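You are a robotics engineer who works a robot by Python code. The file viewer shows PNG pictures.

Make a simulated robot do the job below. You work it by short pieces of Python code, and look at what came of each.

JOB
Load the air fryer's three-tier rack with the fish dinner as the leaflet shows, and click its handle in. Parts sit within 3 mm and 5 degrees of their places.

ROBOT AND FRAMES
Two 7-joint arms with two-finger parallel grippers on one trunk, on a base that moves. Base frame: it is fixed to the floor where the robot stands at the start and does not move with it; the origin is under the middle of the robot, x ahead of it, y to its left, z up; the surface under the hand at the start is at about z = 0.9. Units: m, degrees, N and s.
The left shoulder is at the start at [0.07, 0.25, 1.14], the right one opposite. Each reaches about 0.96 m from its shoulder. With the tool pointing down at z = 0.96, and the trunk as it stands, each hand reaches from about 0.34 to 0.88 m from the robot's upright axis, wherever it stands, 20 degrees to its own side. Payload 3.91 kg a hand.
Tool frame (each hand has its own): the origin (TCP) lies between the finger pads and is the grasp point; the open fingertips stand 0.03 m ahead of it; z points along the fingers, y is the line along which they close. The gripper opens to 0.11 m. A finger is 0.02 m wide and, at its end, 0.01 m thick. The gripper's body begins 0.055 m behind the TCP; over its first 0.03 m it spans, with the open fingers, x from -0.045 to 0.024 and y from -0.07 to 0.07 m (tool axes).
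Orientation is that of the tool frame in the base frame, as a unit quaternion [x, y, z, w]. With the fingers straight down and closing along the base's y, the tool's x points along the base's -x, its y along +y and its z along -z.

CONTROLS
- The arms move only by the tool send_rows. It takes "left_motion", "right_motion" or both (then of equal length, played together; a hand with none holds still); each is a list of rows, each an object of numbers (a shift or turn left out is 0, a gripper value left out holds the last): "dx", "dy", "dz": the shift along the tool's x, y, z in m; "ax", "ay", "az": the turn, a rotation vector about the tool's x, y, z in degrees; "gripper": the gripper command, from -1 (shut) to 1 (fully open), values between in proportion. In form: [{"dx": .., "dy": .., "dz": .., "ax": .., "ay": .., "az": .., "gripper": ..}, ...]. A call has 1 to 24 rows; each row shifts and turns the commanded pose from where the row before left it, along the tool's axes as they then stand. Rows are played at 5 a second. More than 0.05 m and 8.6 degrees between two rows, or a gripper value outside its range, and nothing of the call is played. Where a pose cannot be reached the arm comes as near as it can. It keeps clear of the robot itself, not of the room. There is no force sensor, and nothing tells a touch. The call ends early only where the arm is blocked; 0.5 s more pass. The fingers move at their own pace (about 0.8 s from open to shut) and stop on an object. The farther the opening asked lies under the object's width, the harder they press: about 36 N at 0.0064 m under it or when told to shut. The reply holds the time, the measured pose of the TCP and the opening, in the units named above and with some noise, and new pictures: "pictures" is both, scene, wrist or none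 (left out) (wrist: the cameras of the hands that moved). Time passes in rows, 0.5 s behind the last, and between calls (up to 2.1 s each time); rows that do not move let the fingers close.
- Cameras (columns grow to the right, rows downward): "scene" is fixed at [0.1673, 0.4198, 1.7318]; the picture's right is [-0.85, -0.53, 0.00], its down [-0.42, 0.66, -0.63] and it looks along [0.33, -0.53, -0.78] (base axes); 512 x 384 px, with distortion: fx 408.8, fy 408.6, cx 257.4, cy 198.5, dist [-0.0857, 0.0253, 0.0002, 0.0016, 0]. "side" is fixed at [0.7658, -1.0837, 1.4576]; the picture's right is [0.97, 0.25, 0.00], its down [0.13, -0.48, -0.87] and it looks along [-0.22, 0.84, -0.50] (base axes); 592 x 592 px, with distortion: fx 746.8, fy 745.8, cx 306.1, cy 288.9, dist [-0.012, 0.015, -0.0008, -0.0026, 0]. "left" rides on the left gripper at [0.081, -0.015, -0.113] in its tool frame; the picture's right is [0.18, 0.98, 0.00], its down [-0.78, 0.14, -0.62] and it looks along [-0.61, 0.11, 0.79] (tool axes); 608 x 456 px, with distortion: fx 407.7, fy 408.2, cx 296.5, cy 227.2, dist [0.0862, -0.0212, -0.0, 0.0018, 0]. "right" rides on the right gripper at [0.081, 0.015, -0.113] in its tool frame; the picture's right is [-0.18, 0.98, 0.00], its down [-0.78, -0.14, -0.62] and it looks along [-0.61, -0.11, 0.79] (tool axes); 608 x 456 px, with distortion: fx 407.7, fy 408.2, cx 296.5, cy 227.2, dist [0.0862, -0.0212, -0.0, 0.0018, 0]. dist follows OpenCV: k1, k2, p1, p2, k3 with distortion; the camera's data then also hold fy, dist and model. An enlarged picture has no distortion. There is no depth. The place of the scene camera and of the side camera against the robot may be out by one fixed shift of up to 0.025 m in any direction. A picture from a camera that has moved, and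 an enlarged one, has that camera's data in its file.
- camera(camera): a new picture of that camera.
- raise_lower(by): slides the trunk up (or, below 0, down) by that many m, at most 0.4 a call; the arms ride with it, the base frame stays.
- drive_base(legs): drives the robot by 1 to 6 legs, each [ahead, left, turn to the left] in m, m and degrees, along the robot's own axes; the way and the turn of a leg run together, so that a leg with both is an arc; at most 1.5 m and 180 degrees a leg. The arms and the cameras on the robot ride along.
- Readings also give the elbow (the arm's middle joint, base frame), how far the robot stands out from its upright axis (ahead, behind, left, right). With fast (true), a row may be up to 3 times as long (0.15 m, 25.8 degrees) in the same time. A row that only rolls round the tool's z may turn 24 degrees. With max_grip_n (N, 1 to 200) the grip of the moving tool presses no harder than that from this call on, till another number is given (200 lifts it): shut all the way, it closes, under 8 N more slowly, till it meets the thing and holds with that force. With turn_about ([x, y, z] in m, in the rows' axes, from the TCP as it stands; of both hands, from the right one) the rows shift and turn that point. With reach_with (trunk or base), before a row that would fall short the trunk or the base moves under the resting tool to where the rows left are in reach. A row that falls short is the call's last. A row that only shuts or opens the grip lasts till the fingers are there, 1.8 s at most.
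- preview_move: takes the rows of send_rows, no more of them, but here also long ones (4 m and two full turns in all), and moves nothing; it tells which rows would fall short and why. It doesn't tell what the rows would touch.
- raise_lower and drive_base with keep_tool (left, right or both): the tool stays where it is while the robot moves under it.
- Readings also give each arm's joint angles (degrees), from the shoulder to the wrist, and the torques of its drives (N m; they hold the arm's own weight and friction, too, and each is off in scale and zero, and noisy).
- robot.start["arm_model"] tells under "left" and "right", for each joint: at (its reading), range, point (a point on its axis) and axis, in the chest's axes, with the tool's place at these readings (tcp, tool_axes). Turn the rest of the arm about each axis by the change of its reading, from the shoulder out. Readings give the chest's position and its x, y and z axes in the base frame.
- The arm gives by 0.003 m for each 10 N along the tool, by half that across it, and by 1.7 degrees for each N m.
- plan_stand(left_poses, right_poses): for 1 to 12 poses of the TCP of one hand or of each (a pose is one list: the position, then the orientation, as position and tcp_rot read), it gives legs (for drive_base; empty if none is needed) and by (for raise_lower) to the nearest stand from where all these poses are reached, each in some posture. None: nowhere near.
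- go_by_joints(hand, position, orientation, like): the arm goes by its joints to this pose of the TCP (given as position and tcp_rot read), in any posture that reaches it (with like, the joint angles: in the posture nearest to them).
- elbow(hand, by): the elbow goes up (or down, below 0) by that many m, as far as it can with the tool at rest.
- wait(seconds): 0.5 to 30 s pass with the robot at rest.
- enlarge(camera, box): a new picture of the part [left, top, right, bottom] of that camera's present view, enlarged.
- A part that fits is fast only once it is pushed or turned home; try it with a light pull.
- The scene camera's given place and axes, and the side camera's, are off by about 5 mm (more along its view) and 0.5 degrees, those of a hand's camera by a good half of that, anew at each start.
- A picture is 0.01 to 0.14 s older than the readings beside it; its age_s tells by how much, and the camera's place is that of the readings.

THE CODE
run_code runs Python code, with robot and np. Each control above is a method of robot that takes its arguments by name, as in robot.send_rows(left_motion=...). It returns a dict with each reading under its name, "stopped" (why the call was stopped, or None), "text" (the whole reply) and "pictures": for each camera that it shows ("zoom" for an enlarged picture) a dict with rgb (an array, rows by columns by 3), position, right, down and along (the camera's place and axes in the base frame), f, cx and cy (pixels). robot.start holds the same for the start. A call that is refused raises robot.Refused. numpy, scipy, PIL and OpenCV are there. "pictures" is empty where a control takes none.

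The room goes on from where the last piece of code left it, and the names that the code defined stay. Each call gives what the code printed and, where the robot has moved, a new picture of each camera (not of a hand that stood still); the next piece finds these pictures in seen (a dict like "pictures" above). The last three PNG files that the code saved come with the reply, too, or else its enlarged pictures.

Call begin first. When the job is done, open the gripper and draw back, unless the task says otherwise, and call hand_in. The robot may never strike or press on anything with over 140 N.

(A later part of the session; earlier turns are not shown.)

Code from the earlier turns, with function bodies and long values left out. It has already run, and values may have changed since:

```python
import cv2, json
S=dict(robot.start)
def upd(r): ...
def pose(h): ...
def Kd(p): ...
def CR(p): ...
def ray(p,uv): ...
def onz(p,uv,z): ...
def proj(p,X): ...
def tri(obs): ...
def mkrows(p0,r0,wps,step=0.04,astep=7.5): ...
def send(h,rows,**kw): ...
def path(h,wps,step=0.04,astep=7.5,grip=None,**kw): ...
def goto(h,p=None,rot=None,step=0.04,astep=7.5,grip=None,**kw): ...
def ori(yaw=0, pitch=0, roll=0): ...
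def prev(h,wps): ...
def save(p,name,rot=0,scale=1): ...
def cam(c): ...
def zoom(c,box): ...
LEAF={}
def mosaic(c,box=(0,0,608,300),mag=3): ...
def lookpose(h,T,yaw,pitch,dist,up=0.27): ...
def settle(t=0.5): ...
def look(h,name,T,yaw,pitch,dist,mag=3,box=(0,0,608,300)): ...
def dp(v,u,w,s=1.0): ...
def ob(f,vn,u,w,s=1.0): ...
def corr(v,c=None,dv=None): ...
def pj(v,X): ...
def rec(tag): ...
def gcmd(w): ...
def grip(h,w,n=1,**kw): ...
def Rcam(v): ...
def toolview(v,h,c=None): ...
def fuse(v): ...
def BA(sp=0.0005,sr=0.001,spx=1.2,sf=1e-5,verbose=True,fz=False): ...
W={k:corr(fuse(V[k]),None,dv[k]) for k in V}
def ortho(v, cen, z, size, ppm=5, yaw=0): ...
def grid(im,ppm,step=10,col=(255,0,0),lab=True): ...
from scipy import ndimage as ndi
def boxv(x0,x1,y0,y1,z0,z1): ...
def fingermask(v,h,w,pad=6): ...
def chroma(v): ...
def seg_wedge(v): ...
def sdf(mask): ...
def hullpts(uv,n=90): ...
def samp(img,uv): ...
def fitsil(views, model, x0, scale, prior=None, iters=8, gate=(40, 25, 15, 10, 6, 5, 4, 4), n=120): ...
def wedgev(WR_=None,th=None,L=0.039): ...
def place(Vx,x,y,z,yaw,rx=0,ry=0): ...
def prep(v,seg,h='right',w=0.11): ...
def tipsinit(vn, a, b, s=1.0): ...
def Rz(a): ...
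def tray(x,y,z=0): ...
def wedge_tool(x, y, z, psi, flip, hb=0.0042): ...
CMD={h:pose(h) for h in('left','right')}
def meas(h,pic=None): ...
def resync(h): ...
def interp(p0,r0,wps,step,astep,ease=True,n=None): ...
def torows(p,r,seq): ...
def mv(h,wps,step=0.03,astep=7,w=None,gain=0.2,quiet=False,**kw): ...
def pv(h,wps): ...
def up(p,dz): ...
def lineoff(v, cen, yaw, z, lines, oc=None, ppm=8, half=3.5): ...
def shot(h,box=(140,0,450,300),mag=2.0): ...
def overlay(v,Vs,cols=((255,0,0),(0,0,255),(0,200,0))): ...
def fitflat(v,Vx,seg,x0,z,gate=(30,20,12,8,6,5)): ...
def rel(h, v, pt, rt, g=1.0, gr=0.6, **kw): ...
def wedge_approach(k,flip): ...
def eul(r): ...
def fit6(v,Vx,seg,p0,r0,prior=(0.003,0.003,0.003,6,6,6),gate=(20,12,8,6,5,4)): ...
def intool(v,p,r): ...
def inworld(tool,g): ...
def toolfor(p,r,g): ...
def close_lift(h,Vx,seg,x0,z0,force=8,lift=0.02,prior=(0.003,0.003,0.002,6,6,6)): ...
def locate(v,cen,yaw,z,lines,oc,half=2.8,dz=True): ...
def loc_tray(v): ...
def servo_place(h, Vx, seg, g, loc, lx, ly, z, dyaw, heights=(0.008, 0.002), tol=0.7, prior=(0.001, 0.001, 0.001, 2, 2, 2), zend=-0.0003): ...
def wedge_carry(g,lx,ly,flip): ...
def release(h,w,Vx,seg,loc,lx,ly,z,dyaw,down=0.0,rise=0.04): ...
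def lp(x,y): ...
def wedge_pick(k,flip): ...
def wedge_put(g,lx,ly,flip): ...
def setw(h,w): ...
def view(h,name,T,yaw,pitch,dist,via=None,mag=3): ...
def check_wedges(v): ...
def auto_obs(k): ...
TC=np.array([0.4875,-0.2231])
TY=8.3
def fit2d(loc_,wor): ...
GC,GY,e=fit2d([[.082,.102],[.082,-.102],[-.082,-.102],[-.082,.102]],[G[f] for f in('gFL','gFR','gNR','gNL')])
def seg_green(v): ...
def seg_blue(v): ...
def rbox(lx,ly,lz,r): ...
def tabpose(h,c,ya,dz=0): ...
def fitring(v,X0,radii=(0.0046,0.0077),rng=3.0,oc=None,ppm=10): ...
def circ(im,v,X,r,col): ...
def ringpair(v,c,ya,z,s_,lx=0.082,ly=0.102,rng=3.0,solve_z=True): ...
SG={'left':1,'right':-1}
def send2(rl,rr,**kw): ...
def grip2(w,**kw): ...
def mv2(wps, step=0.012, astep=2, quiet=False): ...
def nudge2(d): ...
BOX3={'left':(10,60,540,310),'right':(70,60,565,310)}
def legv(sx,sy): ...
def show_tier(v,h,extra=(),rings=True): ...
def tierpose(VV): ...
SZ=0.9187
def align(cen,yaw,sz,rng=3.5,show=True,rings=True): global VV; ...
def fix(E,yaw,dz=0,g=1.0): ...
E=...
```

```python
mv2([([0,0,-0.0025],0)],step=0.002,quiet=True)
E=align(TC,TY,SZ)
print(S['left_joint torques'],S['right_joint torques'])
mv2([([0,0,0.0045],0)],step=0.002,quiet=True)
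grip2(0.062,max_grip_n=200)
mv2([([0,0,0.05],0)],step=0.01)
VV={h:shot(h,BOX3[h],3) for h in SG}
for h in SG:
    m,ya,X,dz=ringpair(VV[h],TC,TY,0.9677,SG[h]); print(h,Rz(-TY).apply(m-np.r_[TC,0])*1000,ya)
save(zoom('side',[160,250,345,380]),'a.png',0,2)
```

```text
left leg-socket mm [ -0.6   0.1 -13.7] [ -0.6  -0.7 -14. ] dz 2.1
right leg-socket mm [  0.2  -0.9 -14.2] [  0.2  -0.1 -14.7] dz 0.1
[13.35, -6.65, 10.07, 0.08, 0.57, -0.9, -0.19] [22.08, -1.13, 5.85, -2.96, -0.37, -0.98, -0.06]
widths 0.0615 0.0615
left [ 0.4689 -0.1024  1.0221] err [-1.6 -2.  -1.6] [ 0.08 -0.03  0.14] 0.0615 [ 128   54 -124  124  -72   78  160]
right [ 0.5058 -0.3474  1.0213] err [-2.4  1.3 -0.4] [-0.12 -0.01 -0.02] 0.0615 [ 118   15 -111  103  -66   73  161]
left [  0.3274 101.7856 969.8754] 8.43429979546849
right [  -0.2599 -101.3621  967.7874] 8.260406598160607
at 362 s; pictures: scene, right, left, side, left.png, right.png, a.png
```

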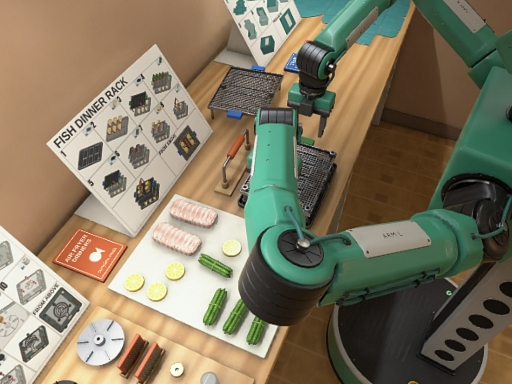

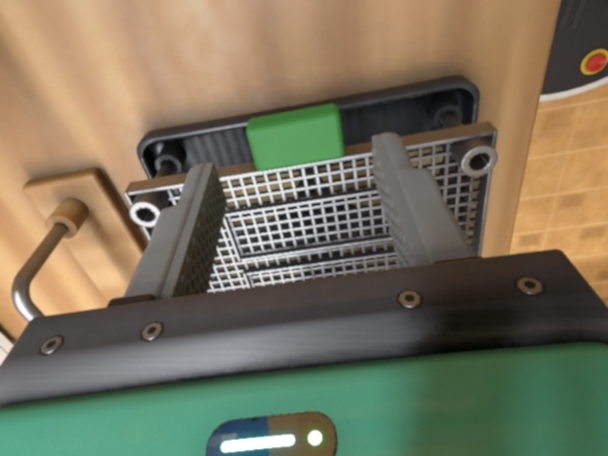

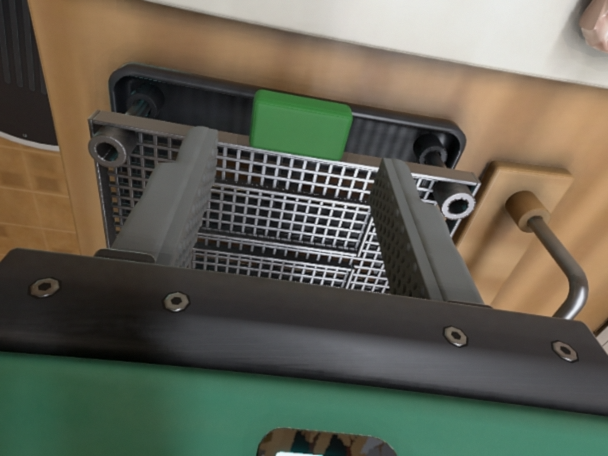

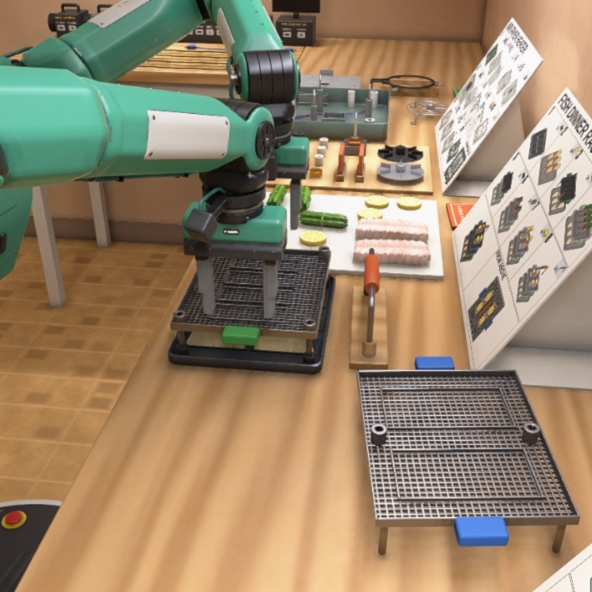

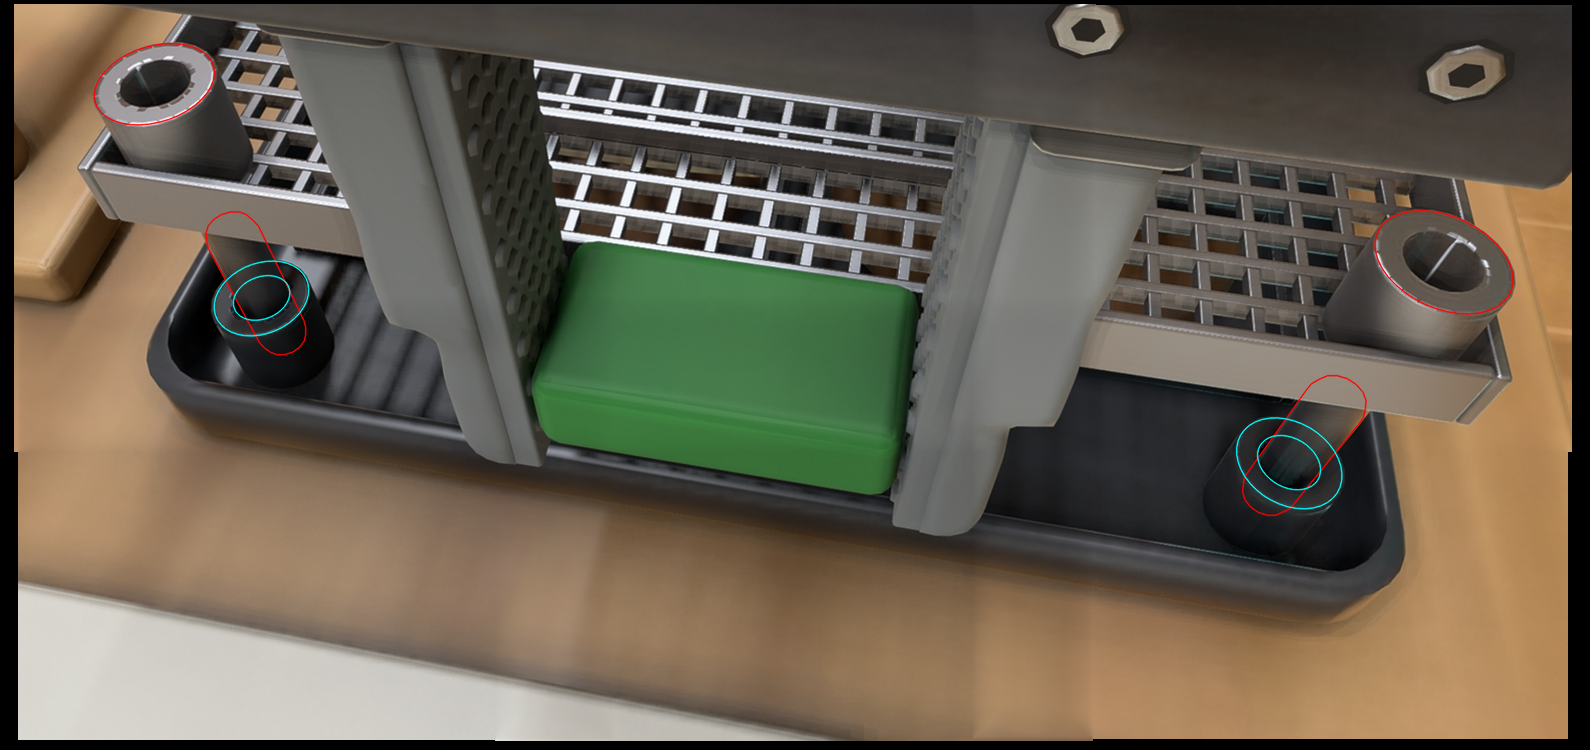

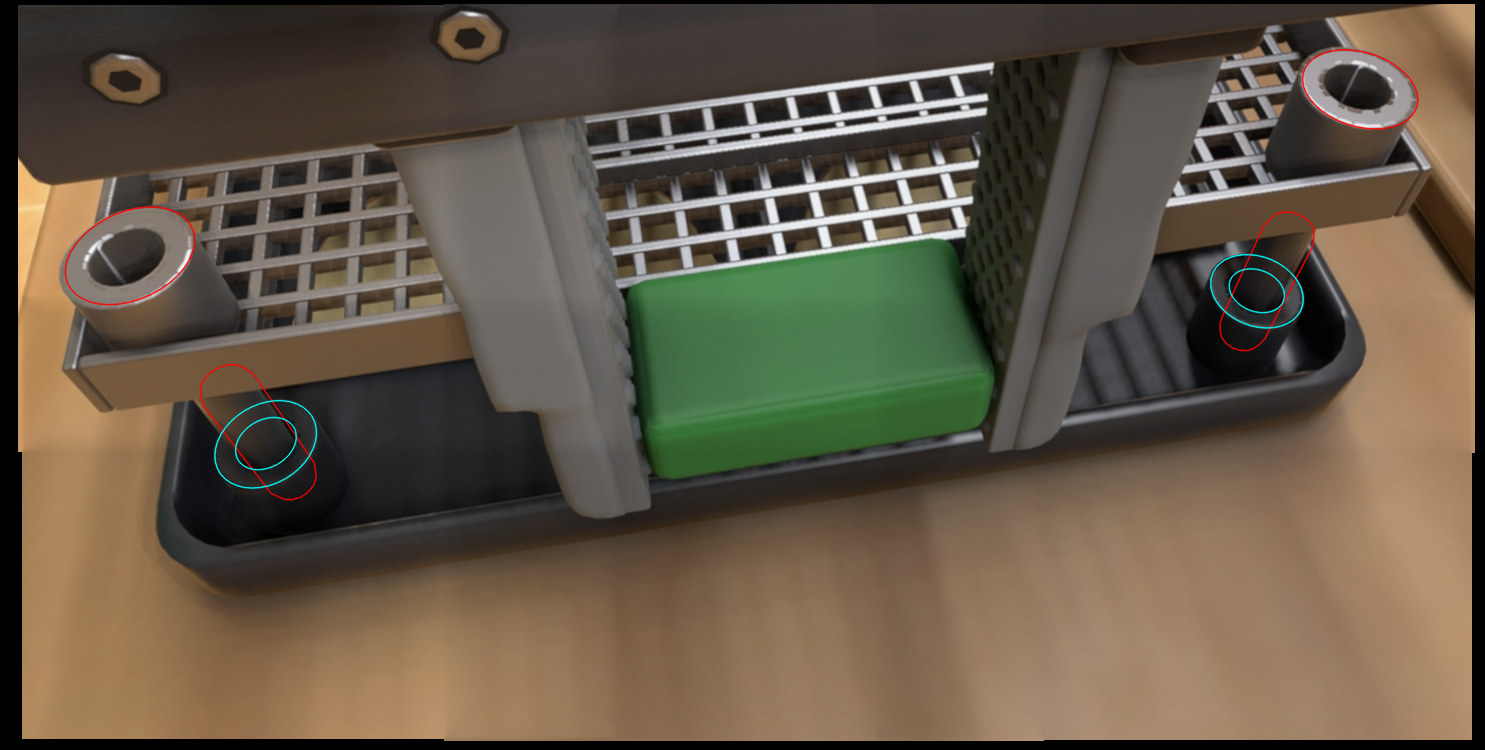

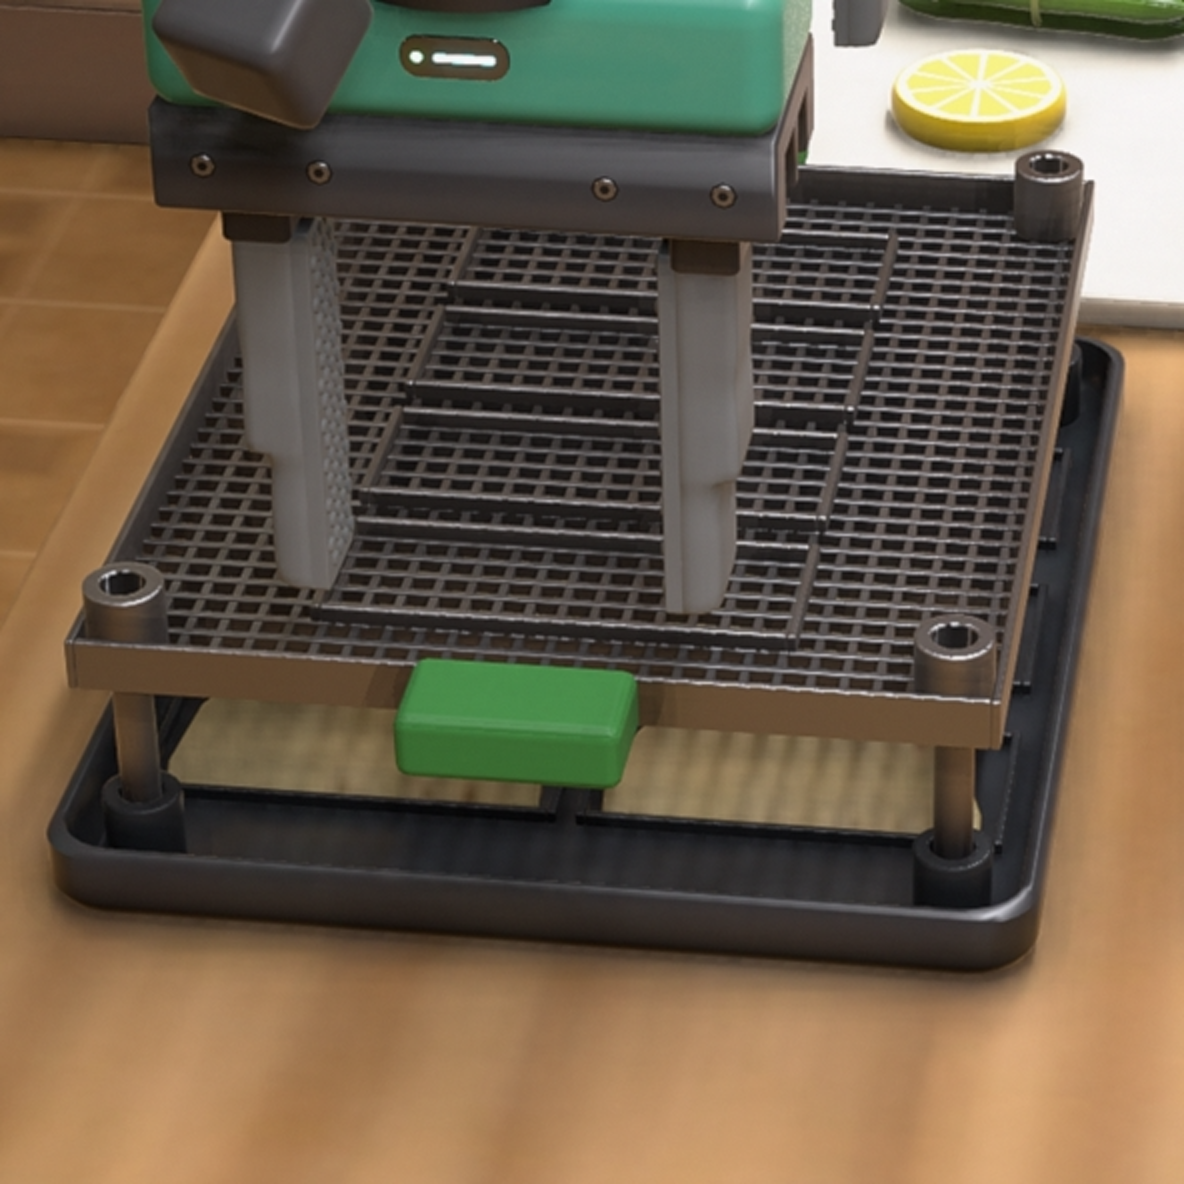

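```python
for h in SG: resync(h)
mv('right',[(up(CMD['right'][0],0.08),None),(np.array([0.55,-0.62,1.14]),None)],quiet=True)
mv('left',(up(CMD['left'][0],0.07),None),w=0.11,quiet=True)
view('left','n1',[0.43,0.165,0.92],190,0,0.30,via=[(np.array([0.48,0.0,1.12]),ori(235))])
view('left','n2',[0.43,0.165,0.92],100,-10,0.30)
view('left','n3',[0.46,0.14,0.92],10,-15,0.33)
save(W['n1'],'a.png',2); save(W['n2'],'b.png',2); save(W['n3'],'c.png',2)
```

```text
left at [0.4606 0.1791 1.083 ] err [-1.3  2.6 -0.6] [-0.34  0.09  0.05] w 0.11 j [ 130   85 -113  105  -82  106   31]
left at [0.4363 0.1615 1.0861] err [-0.1 -0.2 -0.8] [-0.09 -0.23 -0.08] w 0.11 j [ 124   90 -104  108  -74  104  -58]
left at [0.4679 0.1335 1.1142] err [ 0.4  0.2 -2.1] [-0.03  0.3  -0.08] w 0.11 j [ 127   74 -111   99  -69  116 -143]
at 379 s; pictures: scene, right, left, side, a.png, b.png, c.png
```

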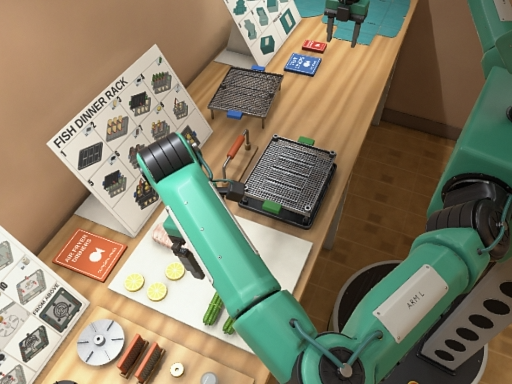

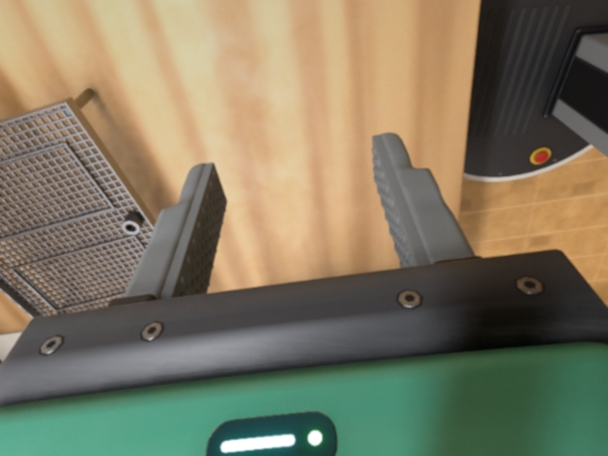

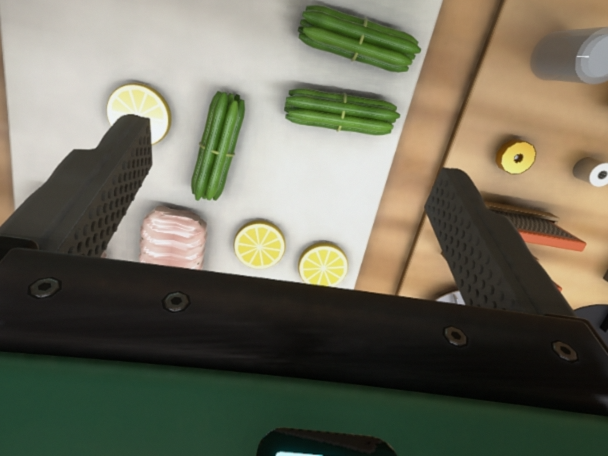

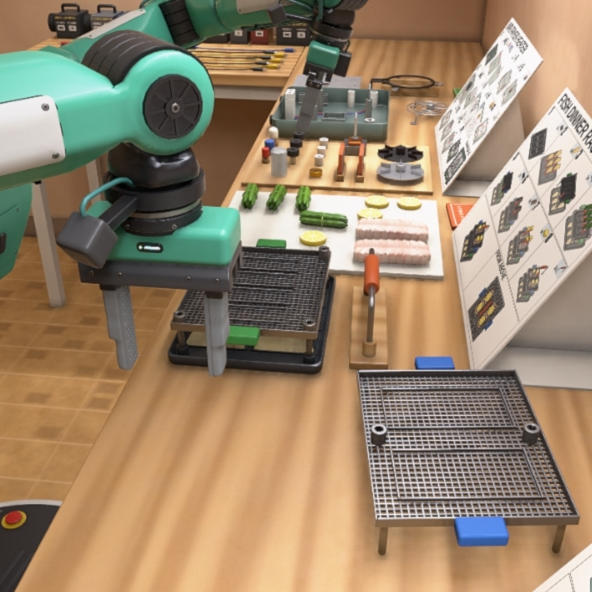

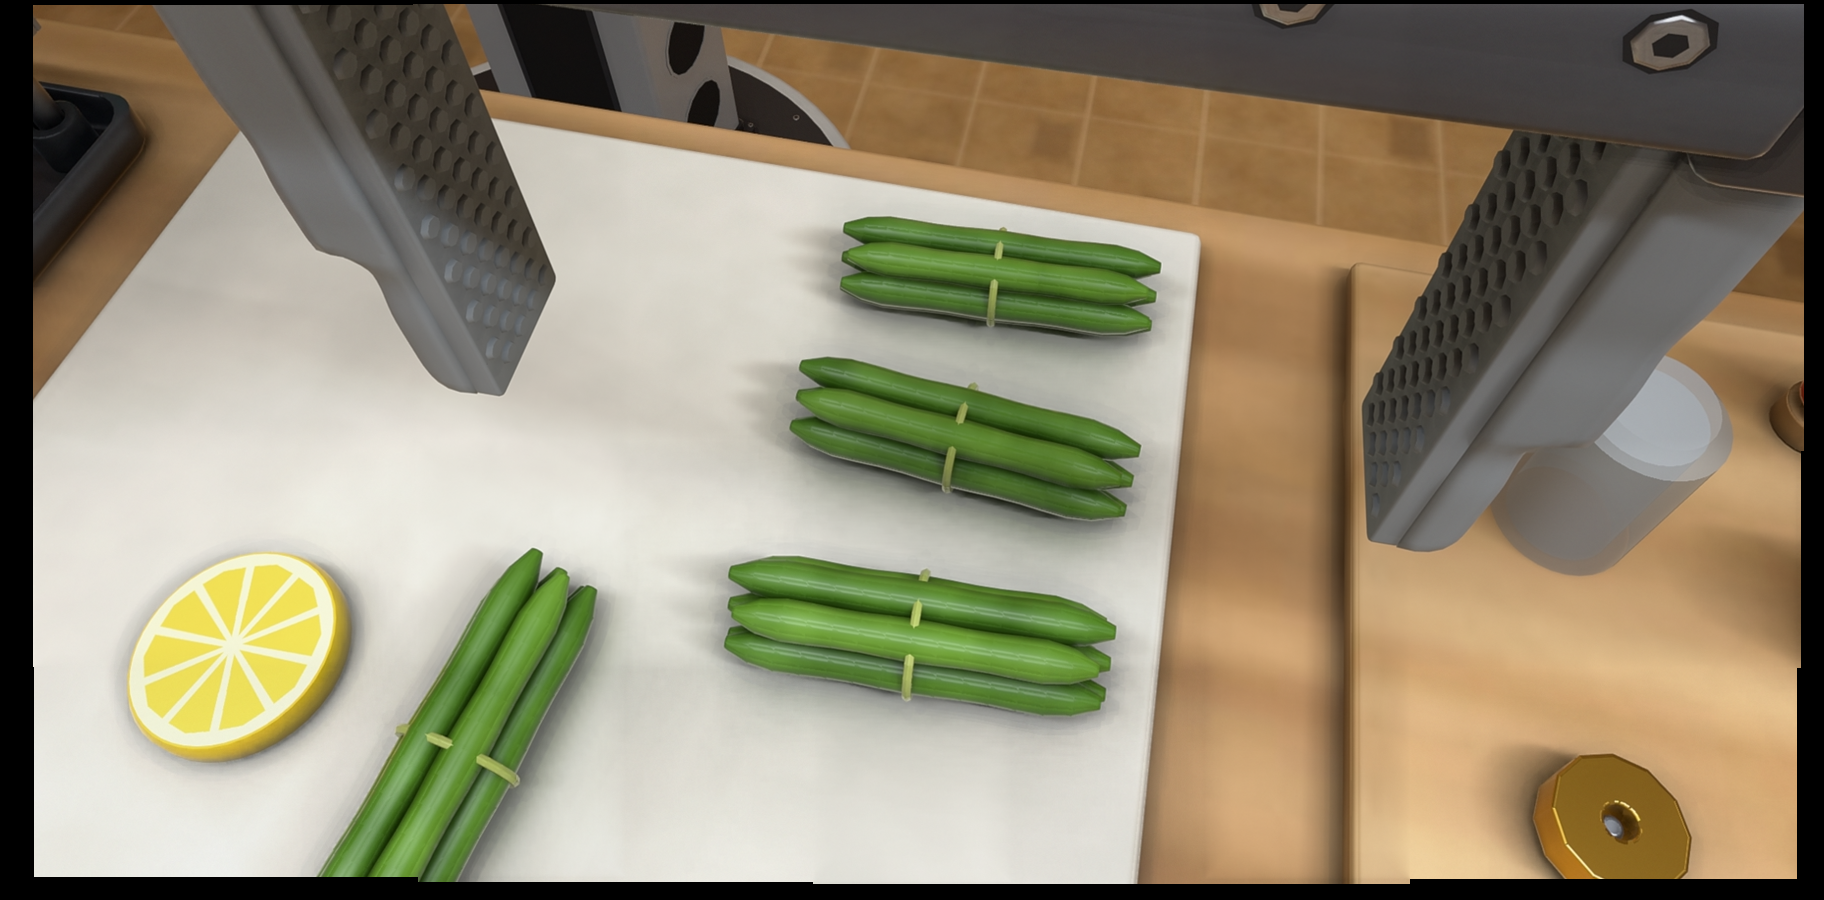

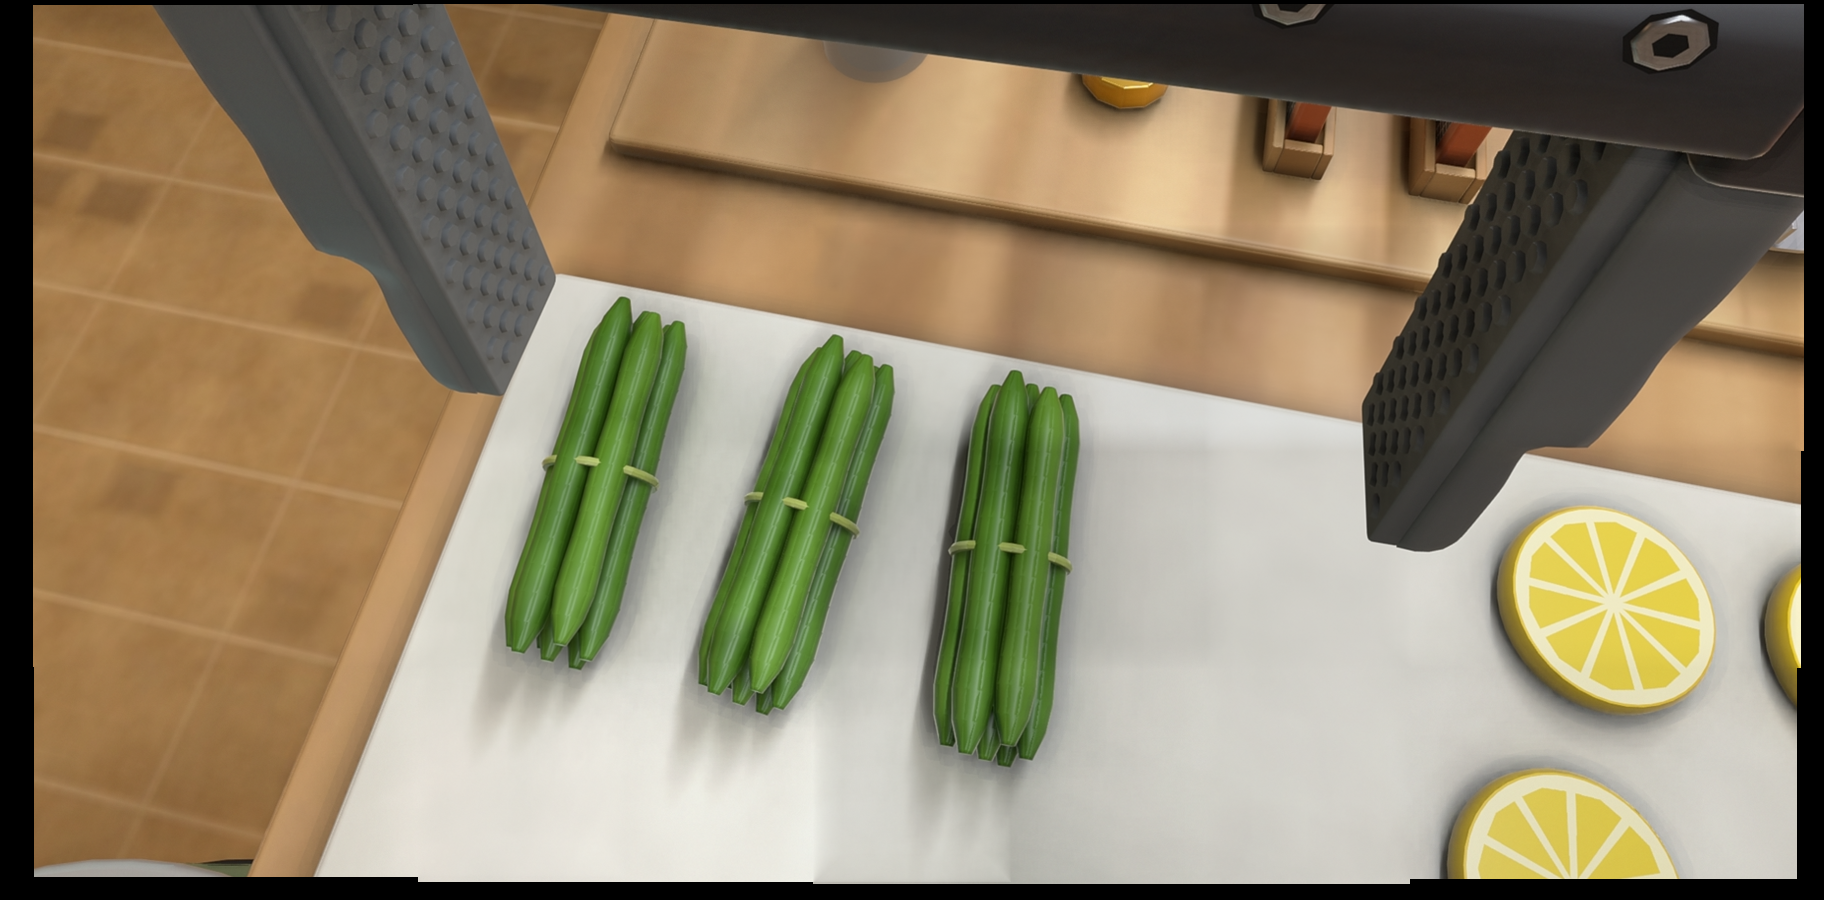

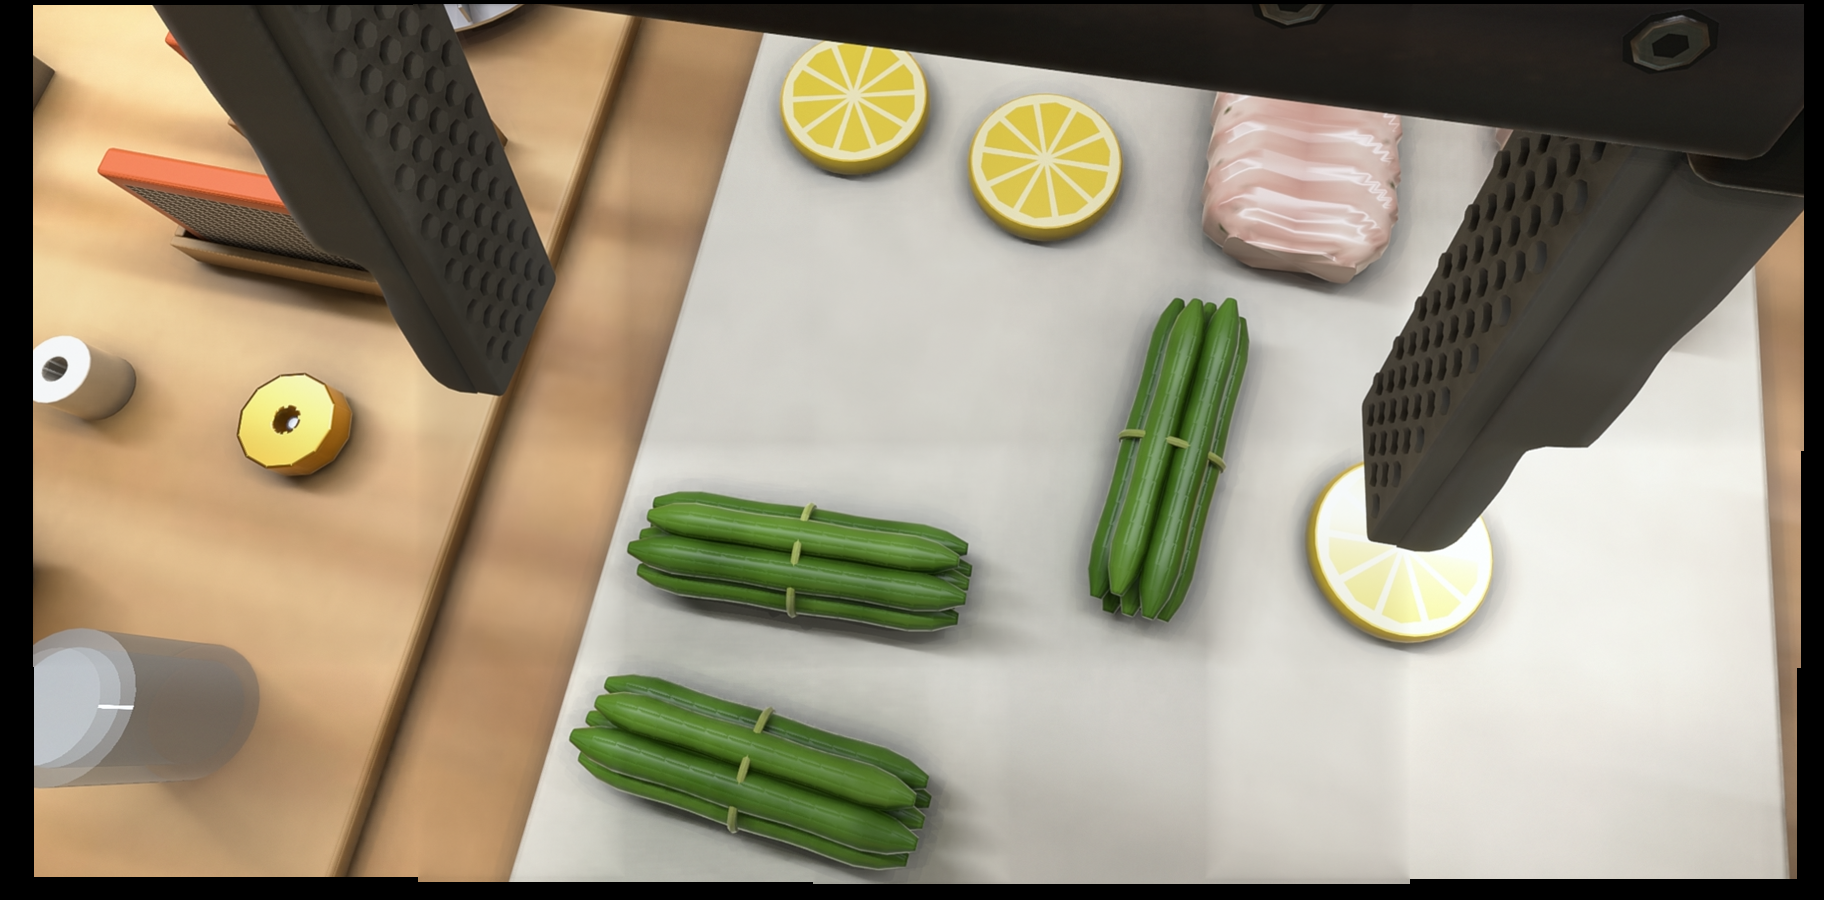

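```python
im=np.rot90(LEAF['p42']['rgb'],2); a=cv2.resize(np.ascontiguousarray(im[295:520,525:955]),None,fx=3,fy=3,interpolation=cv2.INTER_CUBIC)
b=cv2.resize(np.ascontiguousarray(im[60:215,940:1090]),None,fx=4.3,fy=4.3,interpolation=cv2.INTER_CUBIC)
o=np.zeros((a.shape[0]+b.shape[0],a.shape[1],3),np.uint8); o[:a.shape[0]]=a; o[a.shape[0]:,:b.shape[1]]=b
save(np.clip((o/255.)**0.7*300,0,255).astype(np.uint8),'a.png')
def beanv(r=0.0045,d=0.0085,L=0.044,zc=None,taper=0.009,rt=0.0018):
    P=[]; a=np.radians(np.arange(0,360,30)); zc=d*0.866+r if zc is None else zc
    for t in np.radians(np.arange(0,360,60)):
        for x,rr in((L,rt),(L-taper,r)):
            for s in(1,-1): P+=list(np.c_[np.full(12,s*x),d*np.cos(t)+rr*np.cos(a),zc+d*np.sin(t)+rr*np.sin(a)])
    return np.array(P)
BZ=0.909
def seg_bean(v):
    im=chroma(v); return (im[...,1]-im[...,2])/(im.sum(2)+15)>0.115
def seg_bean2(v):
    im=chroma(v); return ((im[...,1]-im[...,2])/(im.sum(2)+15)>0.10)&(im[...,1]>im[...,0]*1.08)
PB={k:prep(W[k],seg_bean2,W[k]['h']) for k in('n1','n2','n3','r2','r3','f2')}
def pinit(vn,a,b,z):
    P=onz(W[vn],[dp(W[vn],*a),dp(W[vn],*b)],z); d=P[1]-P[0]; return [*P.mean(0)[:2],np.degrees(np.arctan2(d[1],d[0]))]
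BI={'b1':(pinit('n2',(1030,385),(985,755),0.921),['n1','n2','n3']),'b2':(pinit('n2',(853,350),(742,700),0.921),['n1','n2','n3']),'b3':(pinit('n2',(645,315),(548,655),0.921),['n1','n2','r3']),
    'b0':(pinit('n3',(1132,610),(1210,305),0.921),['n3','r2','r3','f2'])}
BP={}
for k,(x0,vs) in BI.items():
    x,info=fitsil([PB[j] for j in vs],lambda x:place(beanv(x[3],x[4],x[5],x[6],x[7]),x[0],x[1],BZ,x[2]),x0+[0.0045,0.0085,0.044,0.012,0.009],[1e-3,1e-3,1]+[1e-3]*5,prior=[.01,.01,10]+[5e-4,1e-3,2e-3,2e-3,2e-3],gate=(15,10,8,6,5)); BP[k]=x[:3]; print(k,x,info)
save(overlay(W['n2'],[place(beanv(),*BP[k][:2],BZ,BP[k][2]) for k in BP]),'b.png',2)
```

```text
b1 [  0.4479   0.1702 -78.6692   0.0046   0.0081   0.0418   0.0139   0.0089] {'n': 326, 'of': 360, 'med': 0.65}
b2 [  0.3985   0.1628 -85.7203   0.0045   0.0082   0.0419   0.0144   0.0089] {'n': 322, 'of': 360, 'med': 0.59}
b3 [  0.349    0.1555 -78.8116   0.0044   0.0082   0.0421   0.0145   0.0092] {'n': 301, 'of': 360, 'med': 0.59}
b0 [0.5053 0.0898 1.0386 0.0041 0.0086 0.0404 0.0111 0.0075] {'n': 452, 'of': 480, 'med': 0.62}
at 379 s; pictures: a.png, b.png
```

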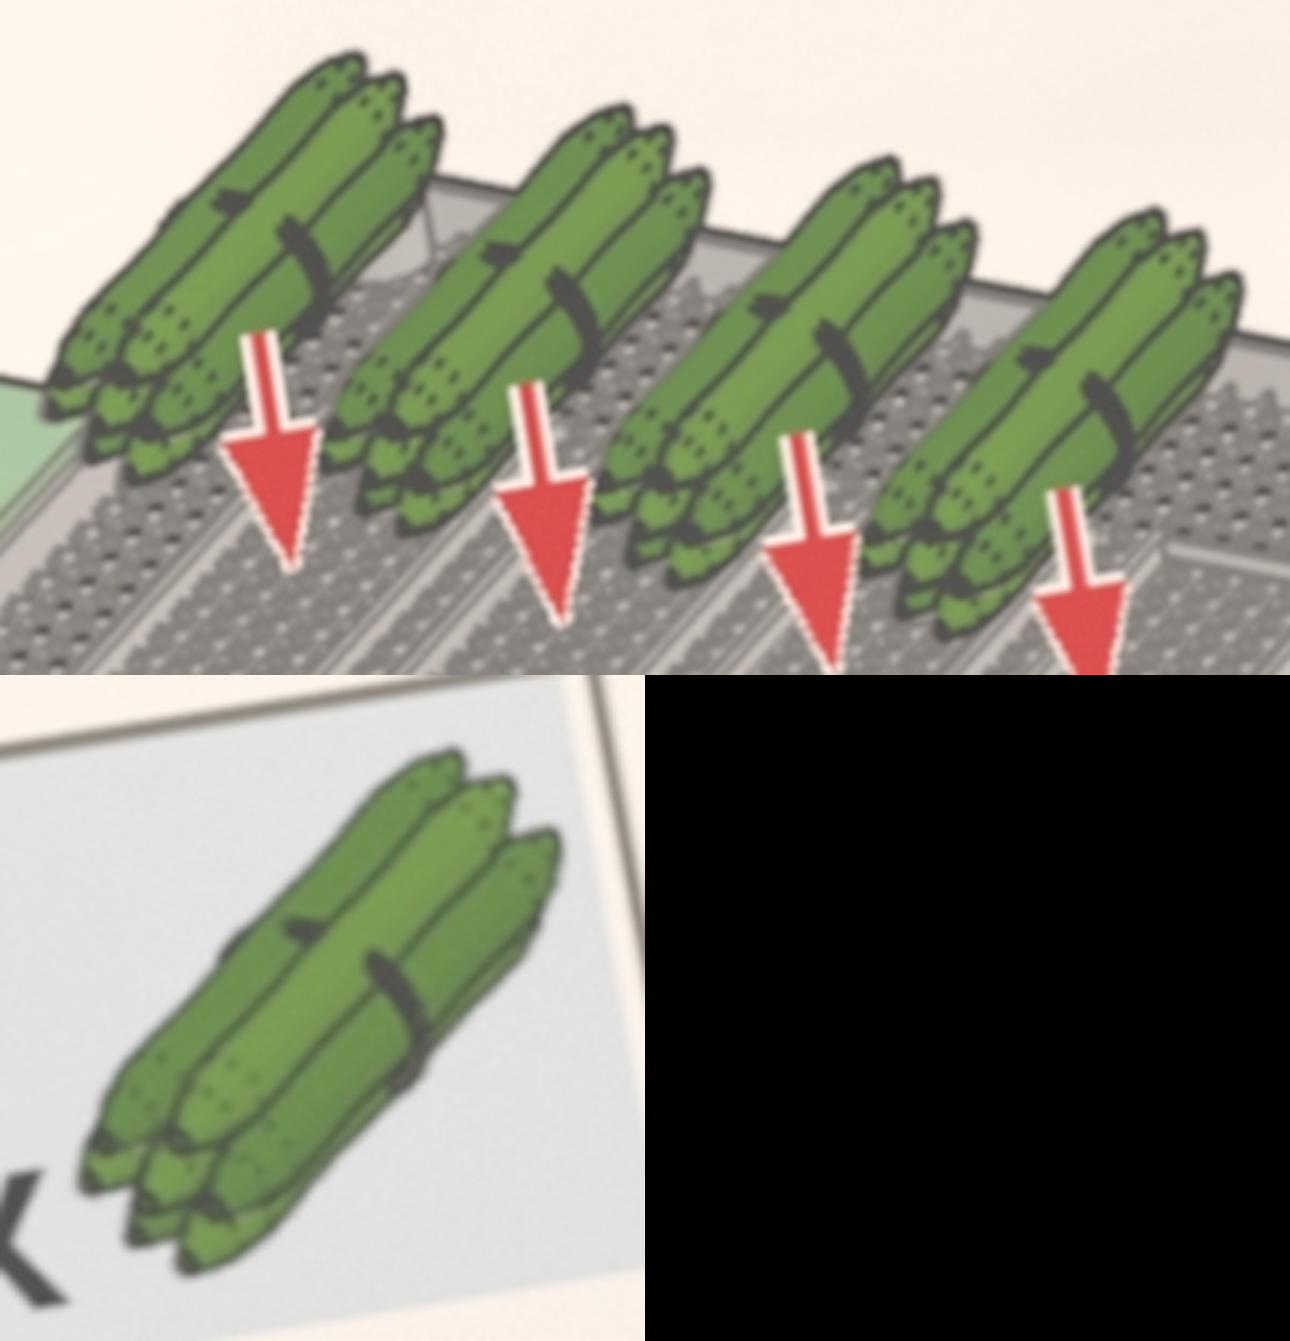

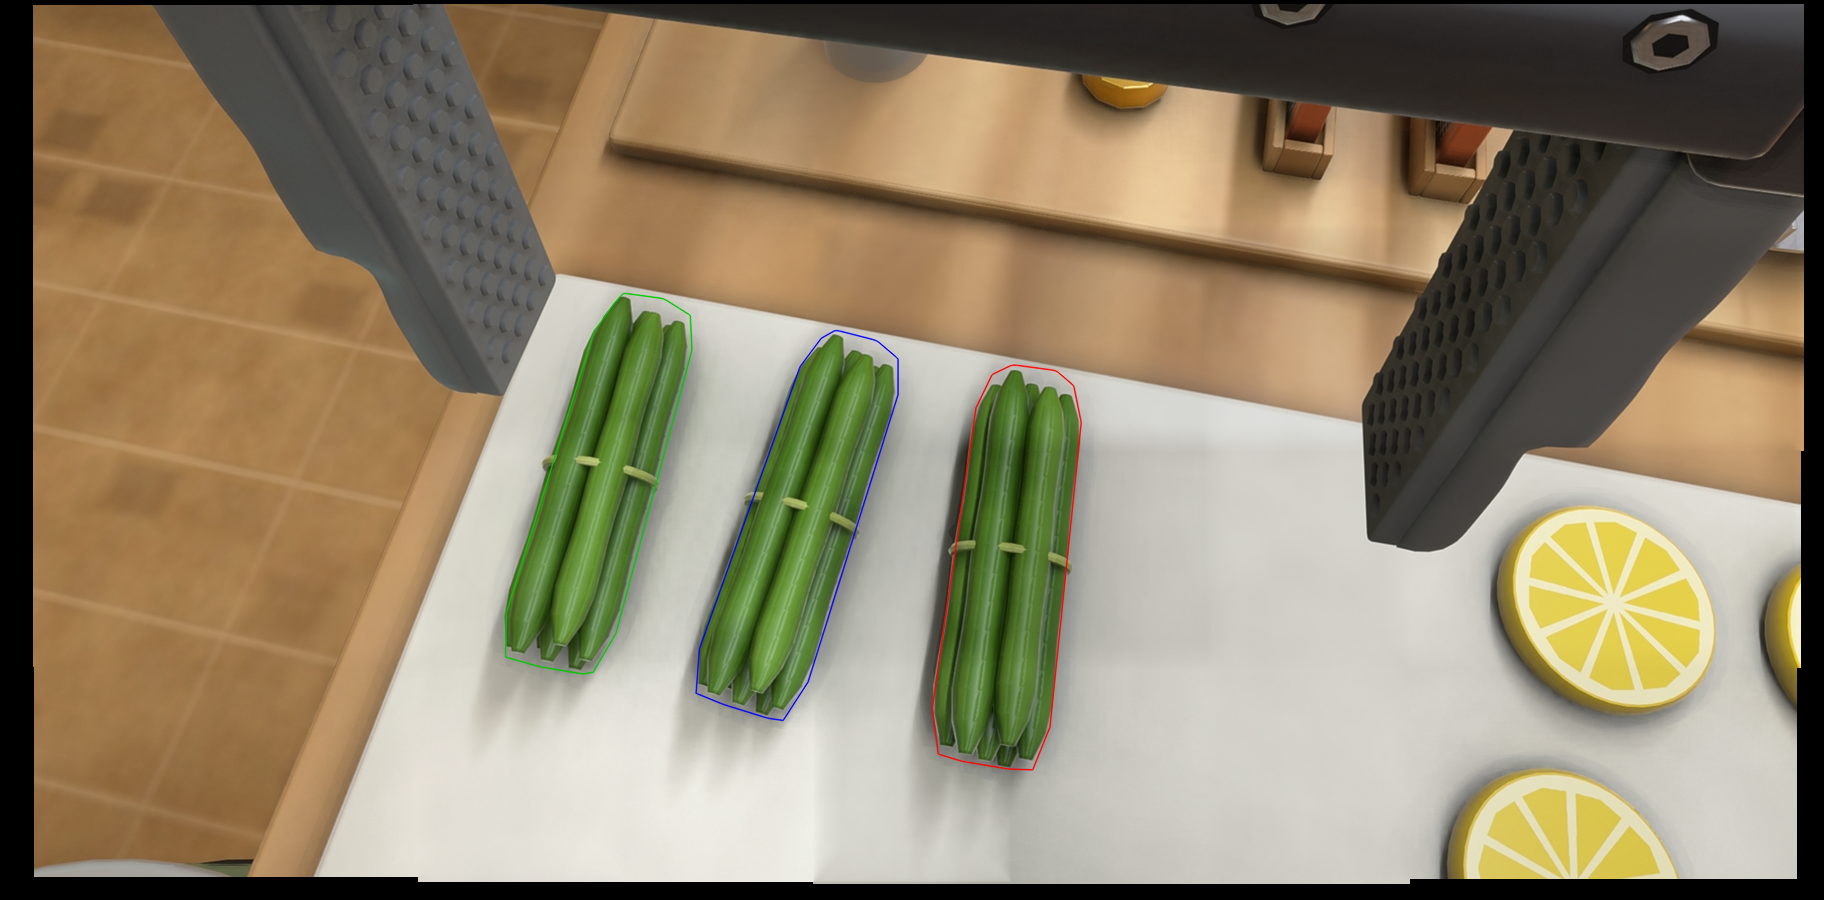

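```python
BV=beanv(0.0045,0.0082,0.042,0.0116,0.009)
def meshimg(v,cen,yaw,z,lim=(0.075,0.095),oc=None,ppm=3):
    xs=np.arange(-lim[0],lim[0],0.001/ppm); ys=np.arange(-lim[1],lim[1],0.001/ppm); XX,YY=np.meshgrid(xs,ys,indexing='ij')
    P=Rz(yaw).apply(np.c_[XX.ravel(),YY.ravel(),0*XX.ravel()])+[cen[0],cen[1],z]; uv=pj(v,P)
    g=v['rgb'][...,2].astype(np.float32); H,Wd=g.shape
    ok=(uv[:,0]>0)&(uv[:,1]>0)&(uv[:,0]<Wd-1)&(uv[:,1]<H-1)&((P-v['position'])@v['along']>0)
    if oc is not None: ok&=samp(oc.astype(np.float32),uv)==0
    im=samp(g,uv).reshape(XX.shape); m=ok.reshape(XX.shape).astype(np.float32)
    bl=lambda a:cv2.GaussianBlur(a,(0,0),5*ppm); mu=bl(im*m)/np.maximum(bl(m),1e-3); d=(im-mu)*m; sdv=np.sqrt(bl(d*d)/np.maximum(bl(m),1e-3))+3
    return XX*1000,YY*1000,d/sdv,m
for k in('g1','g2','g3'):
    v=W[k]; oc=fingermask(v,'right',0.11); cl=Rz(-GY).apply(v['position']-np.r_[GC,0])
    for z in(0.946,0.948):
        XX,YY,d,m=meshimg(v,GC,GY,z,oc=oc); out=[]
        for A in(XX,YY):
            ps=np.arange(6.4,6.8,0.004); pr=d.sum(1) if A is XX else d.sum(0); ax=A[:,0] if A is XX else A[0]
            cs=np.array([(pr*np.exp(2j*np.pi*ax/p)).sum() for p in ps]); i=np.abs(cs).argmax(); out+=[ps[i],np.angle(cs[i])/2/np.pi*ps[i]]
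        print(k,z,np.round(out,3),'cam',np.round(cl,3))
```

```text
g1 0.946 [ 6.64   0.309  6.672 -0.674] cam [-0.093  0.022  1.322]
g1 0.948 [ 6.604 -0.196  6.636 -0.551] cam [-0.093  0.022  1.322]
g2 0.946 [ 6.628  0.398  6.672 -1.67 ] cam [0.012 0.2   1.265]
g2 0.948 [ 6.588  0.472  6.632 -0.406] cam [0.012 0.2   1.265]
g3 0.946 [ 6.656 -0.179  6.68   1.895] cam [-0.03  -0.175  1.279]
g3 0.948 [ 6.612 -0.36   6.636  0.834] cam [-0.03  -0.175  1.279]
at 379 s; pictures: none, as the robot has not moved
```

```python
from scipy.optimize import minimize
PX,PY=6.582,6.610
def loc_mesh(v,z,segs,cen=None,yaw=None,lim=(0.086,0.106)):
    cen=TC if cen is None else cen; yaw=TY if yaw is None else yaw
    oc=fingermask(v,v['h'],v['w'])
    for sg in segs: oc=oc|(cv2.dilate(ndi.binary_opening(sg(v),np.ones((3,3))).astype(np.uint8),np.ones((9,9),np.uint8))>0)
    XX,YY,d,m=meshimg(v,cen,yaw,z,lim=lim,oc=oc,ppm=2); ok=m>0; X,Y,D=XX[ok],YY[ok],d[ok]; cl=Rz(-yaw).apply(v['position']-np.r_[cen,z])*1000
    def f(q):
        k=1-q[3]/cl[2]; x=cl[0]+(X-cl[0])*k-q[0]; y=cl[1]+(Y-cl[1])*k-q[1]; a=np.radians(q[2]); x,y=x+a*y,y-a*x
        return -(D*(np.cos(2*np.pi*x/PX)+np.cos(2*np.pi*y/PY))).mean()+0.004*((q[0]/1.5)**2+(q[1]/1.5)**2+(q[2]/0.3)**2+(q[3]/1.5)**2)
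    s=min((minimize(f,[a,b,0,0],method='Powell',options=dict(xtol=1e-2,ftol=1e-4),bounds=[(-3.2,3.2),(-3.2,3.2),(-1,1),(-4,4)]) for a,b in((0,0),(1.5,1.5),(-1.5,-1.5))),key=lambda s:s.fun); q=s.x
    return np.array(cen)+Rz(yaw).apply([q[0]/1000,q[1]/1000,0])[:2],yaw+q[2],q[3]/1000,(np.round(q,2),round(-s.fun,2),int(ok.sum()/4))
for k in('g1','g2','g3'): print(loc_mesh(W[k],0.9493,[],GC,GY))
ZL=0.0015; GZ=0.9532+ZL; BZL=BZ+ZL
def flat_approach(h,Vx,seg,x0,z0,dyaw,tip,w,hover=0.035,off=(0,0),maxd=4,minn=40):
    def tp(x): return np.r_[x[:2],z0+tip+0.03]+Rz(x[2]).apply([off[0],off[1],0]),ori(x[2]+dyaw)
    p,r=tp(x0); mv(h,[(up(p,hover+0.04),r),(up(p,hover),r)],step=0.025)
    v=shot(h); x,info=fitflat(v,Vx,seg,x0,z0); d=(x-x0)*[1000,1000,1]; print('hover',x,info,d)
    if info['n']<minn or np.abs(d[:2]).max()>maxd or info['med']>2.5:
        save(overlay(v,[place(Vx,*x[:2],z0,x[2])]),'a.png',2,1.5); raise RuntimeError('part not where expected')
    p,r=tp(x); rel(h,v,p,r,g=0.8,step=0.008)
    v=shot(h); x1,info=fitflat(v,Vx,seg,x,z0,gate=(20,12,8,6,5)); p,r=tp(x1); print('down',x1,info,'tool off',np.round((v['tool'][0]-p)*1000,1))
    save(overlay(v,[place(Vx,*x1[:2],z0,x1[2])]),'a.png',2,1.5)
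    if info['n']<minn*0.7 or np.abs(x1-x)[:2].max()>0.004: raise RuntimeError('part moved')
    if np.linalg.norm(v['tool'][0]-p)>0.0012: rel(h,v,p,r,g=0.6,quiet=True)
    return x1
setw('left',0.034)
mv('left',(np.array([0.45,0.15,1.08]),ori(60)),quiet=True)
x=flat_approach('left',BV,seg_bean2,BP['b1'],BZL,180,0.0065,0.034)
g0,g1=close_lift('left',BV,seg_bean2,x,BZL,force=8)
```

```text
(array([ 0.5226, -0.5252]), np.float64(3.0604859339170876), np.float64(0.00014615865899761816), (array([-0.52, -0.45, -0.04,  0.15]), np.float64(0.62), 36464))
(array([ 0.5236, -0.5246]), np.float64(3.09946785800415), np.float64(-0.0005421998703114498), (array([ 0.49,  0.07,  0.  , -0.54]), np.float64(0.47), 33078))
(array([ 0.5226, -0.5247]), np.float64(3.102461695416142), np.float64(0.00018908807499087626), (array([-0.47, -0.  ,  0.  ,  0.19]), np.float64(0.55), 36464))
left at [0.4475 0.1676 0.9823] err [-0.3 -2.6  0.3] [ 0.19 -0.1   0.05] w 0.0341 j [ 115   89 -110  112  -88   94  -56]
hover [  0.4467   0.1708 -78.6554] {'n': 105, 'of': 120, 'med': 0.82} [-1.1397  0.6804  0.0139]
left at [0.4464 0.1724 0.9466] err [-0.3  1.6 -0.4] [ 0.11 -0.03  0.02] w 0.0341 j [ 112   90 -112  112  -90   90  -56]
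down [  0.4468   0.1713 -78.7504] {'n': 98, 'of': 120, 'med': 1.1} tool off [-0.4  1.1 -0.1]
closed at 0.0256
closed [  0.4472   0.1718 -78.9118] {'n': 58, 'of': 120, 'med': 0.84} [ 0.3588  0.5133 -0.1614]
left at [0.447  0.173  0.9662] err [ 0.3  2.2 -0.8] [-0.05  0.09  0.01] w 0.0256 j [ 113   90 -110  112  -89   92  -57]
lifted [-0.6116 -0.581   0.0667] [-2.764   3.0459  0.213 ] {'n': 60, 'of': 120, 'med': 0.62} w 0.0256
at 391 s; pictures: scene, left, side, a.png
```

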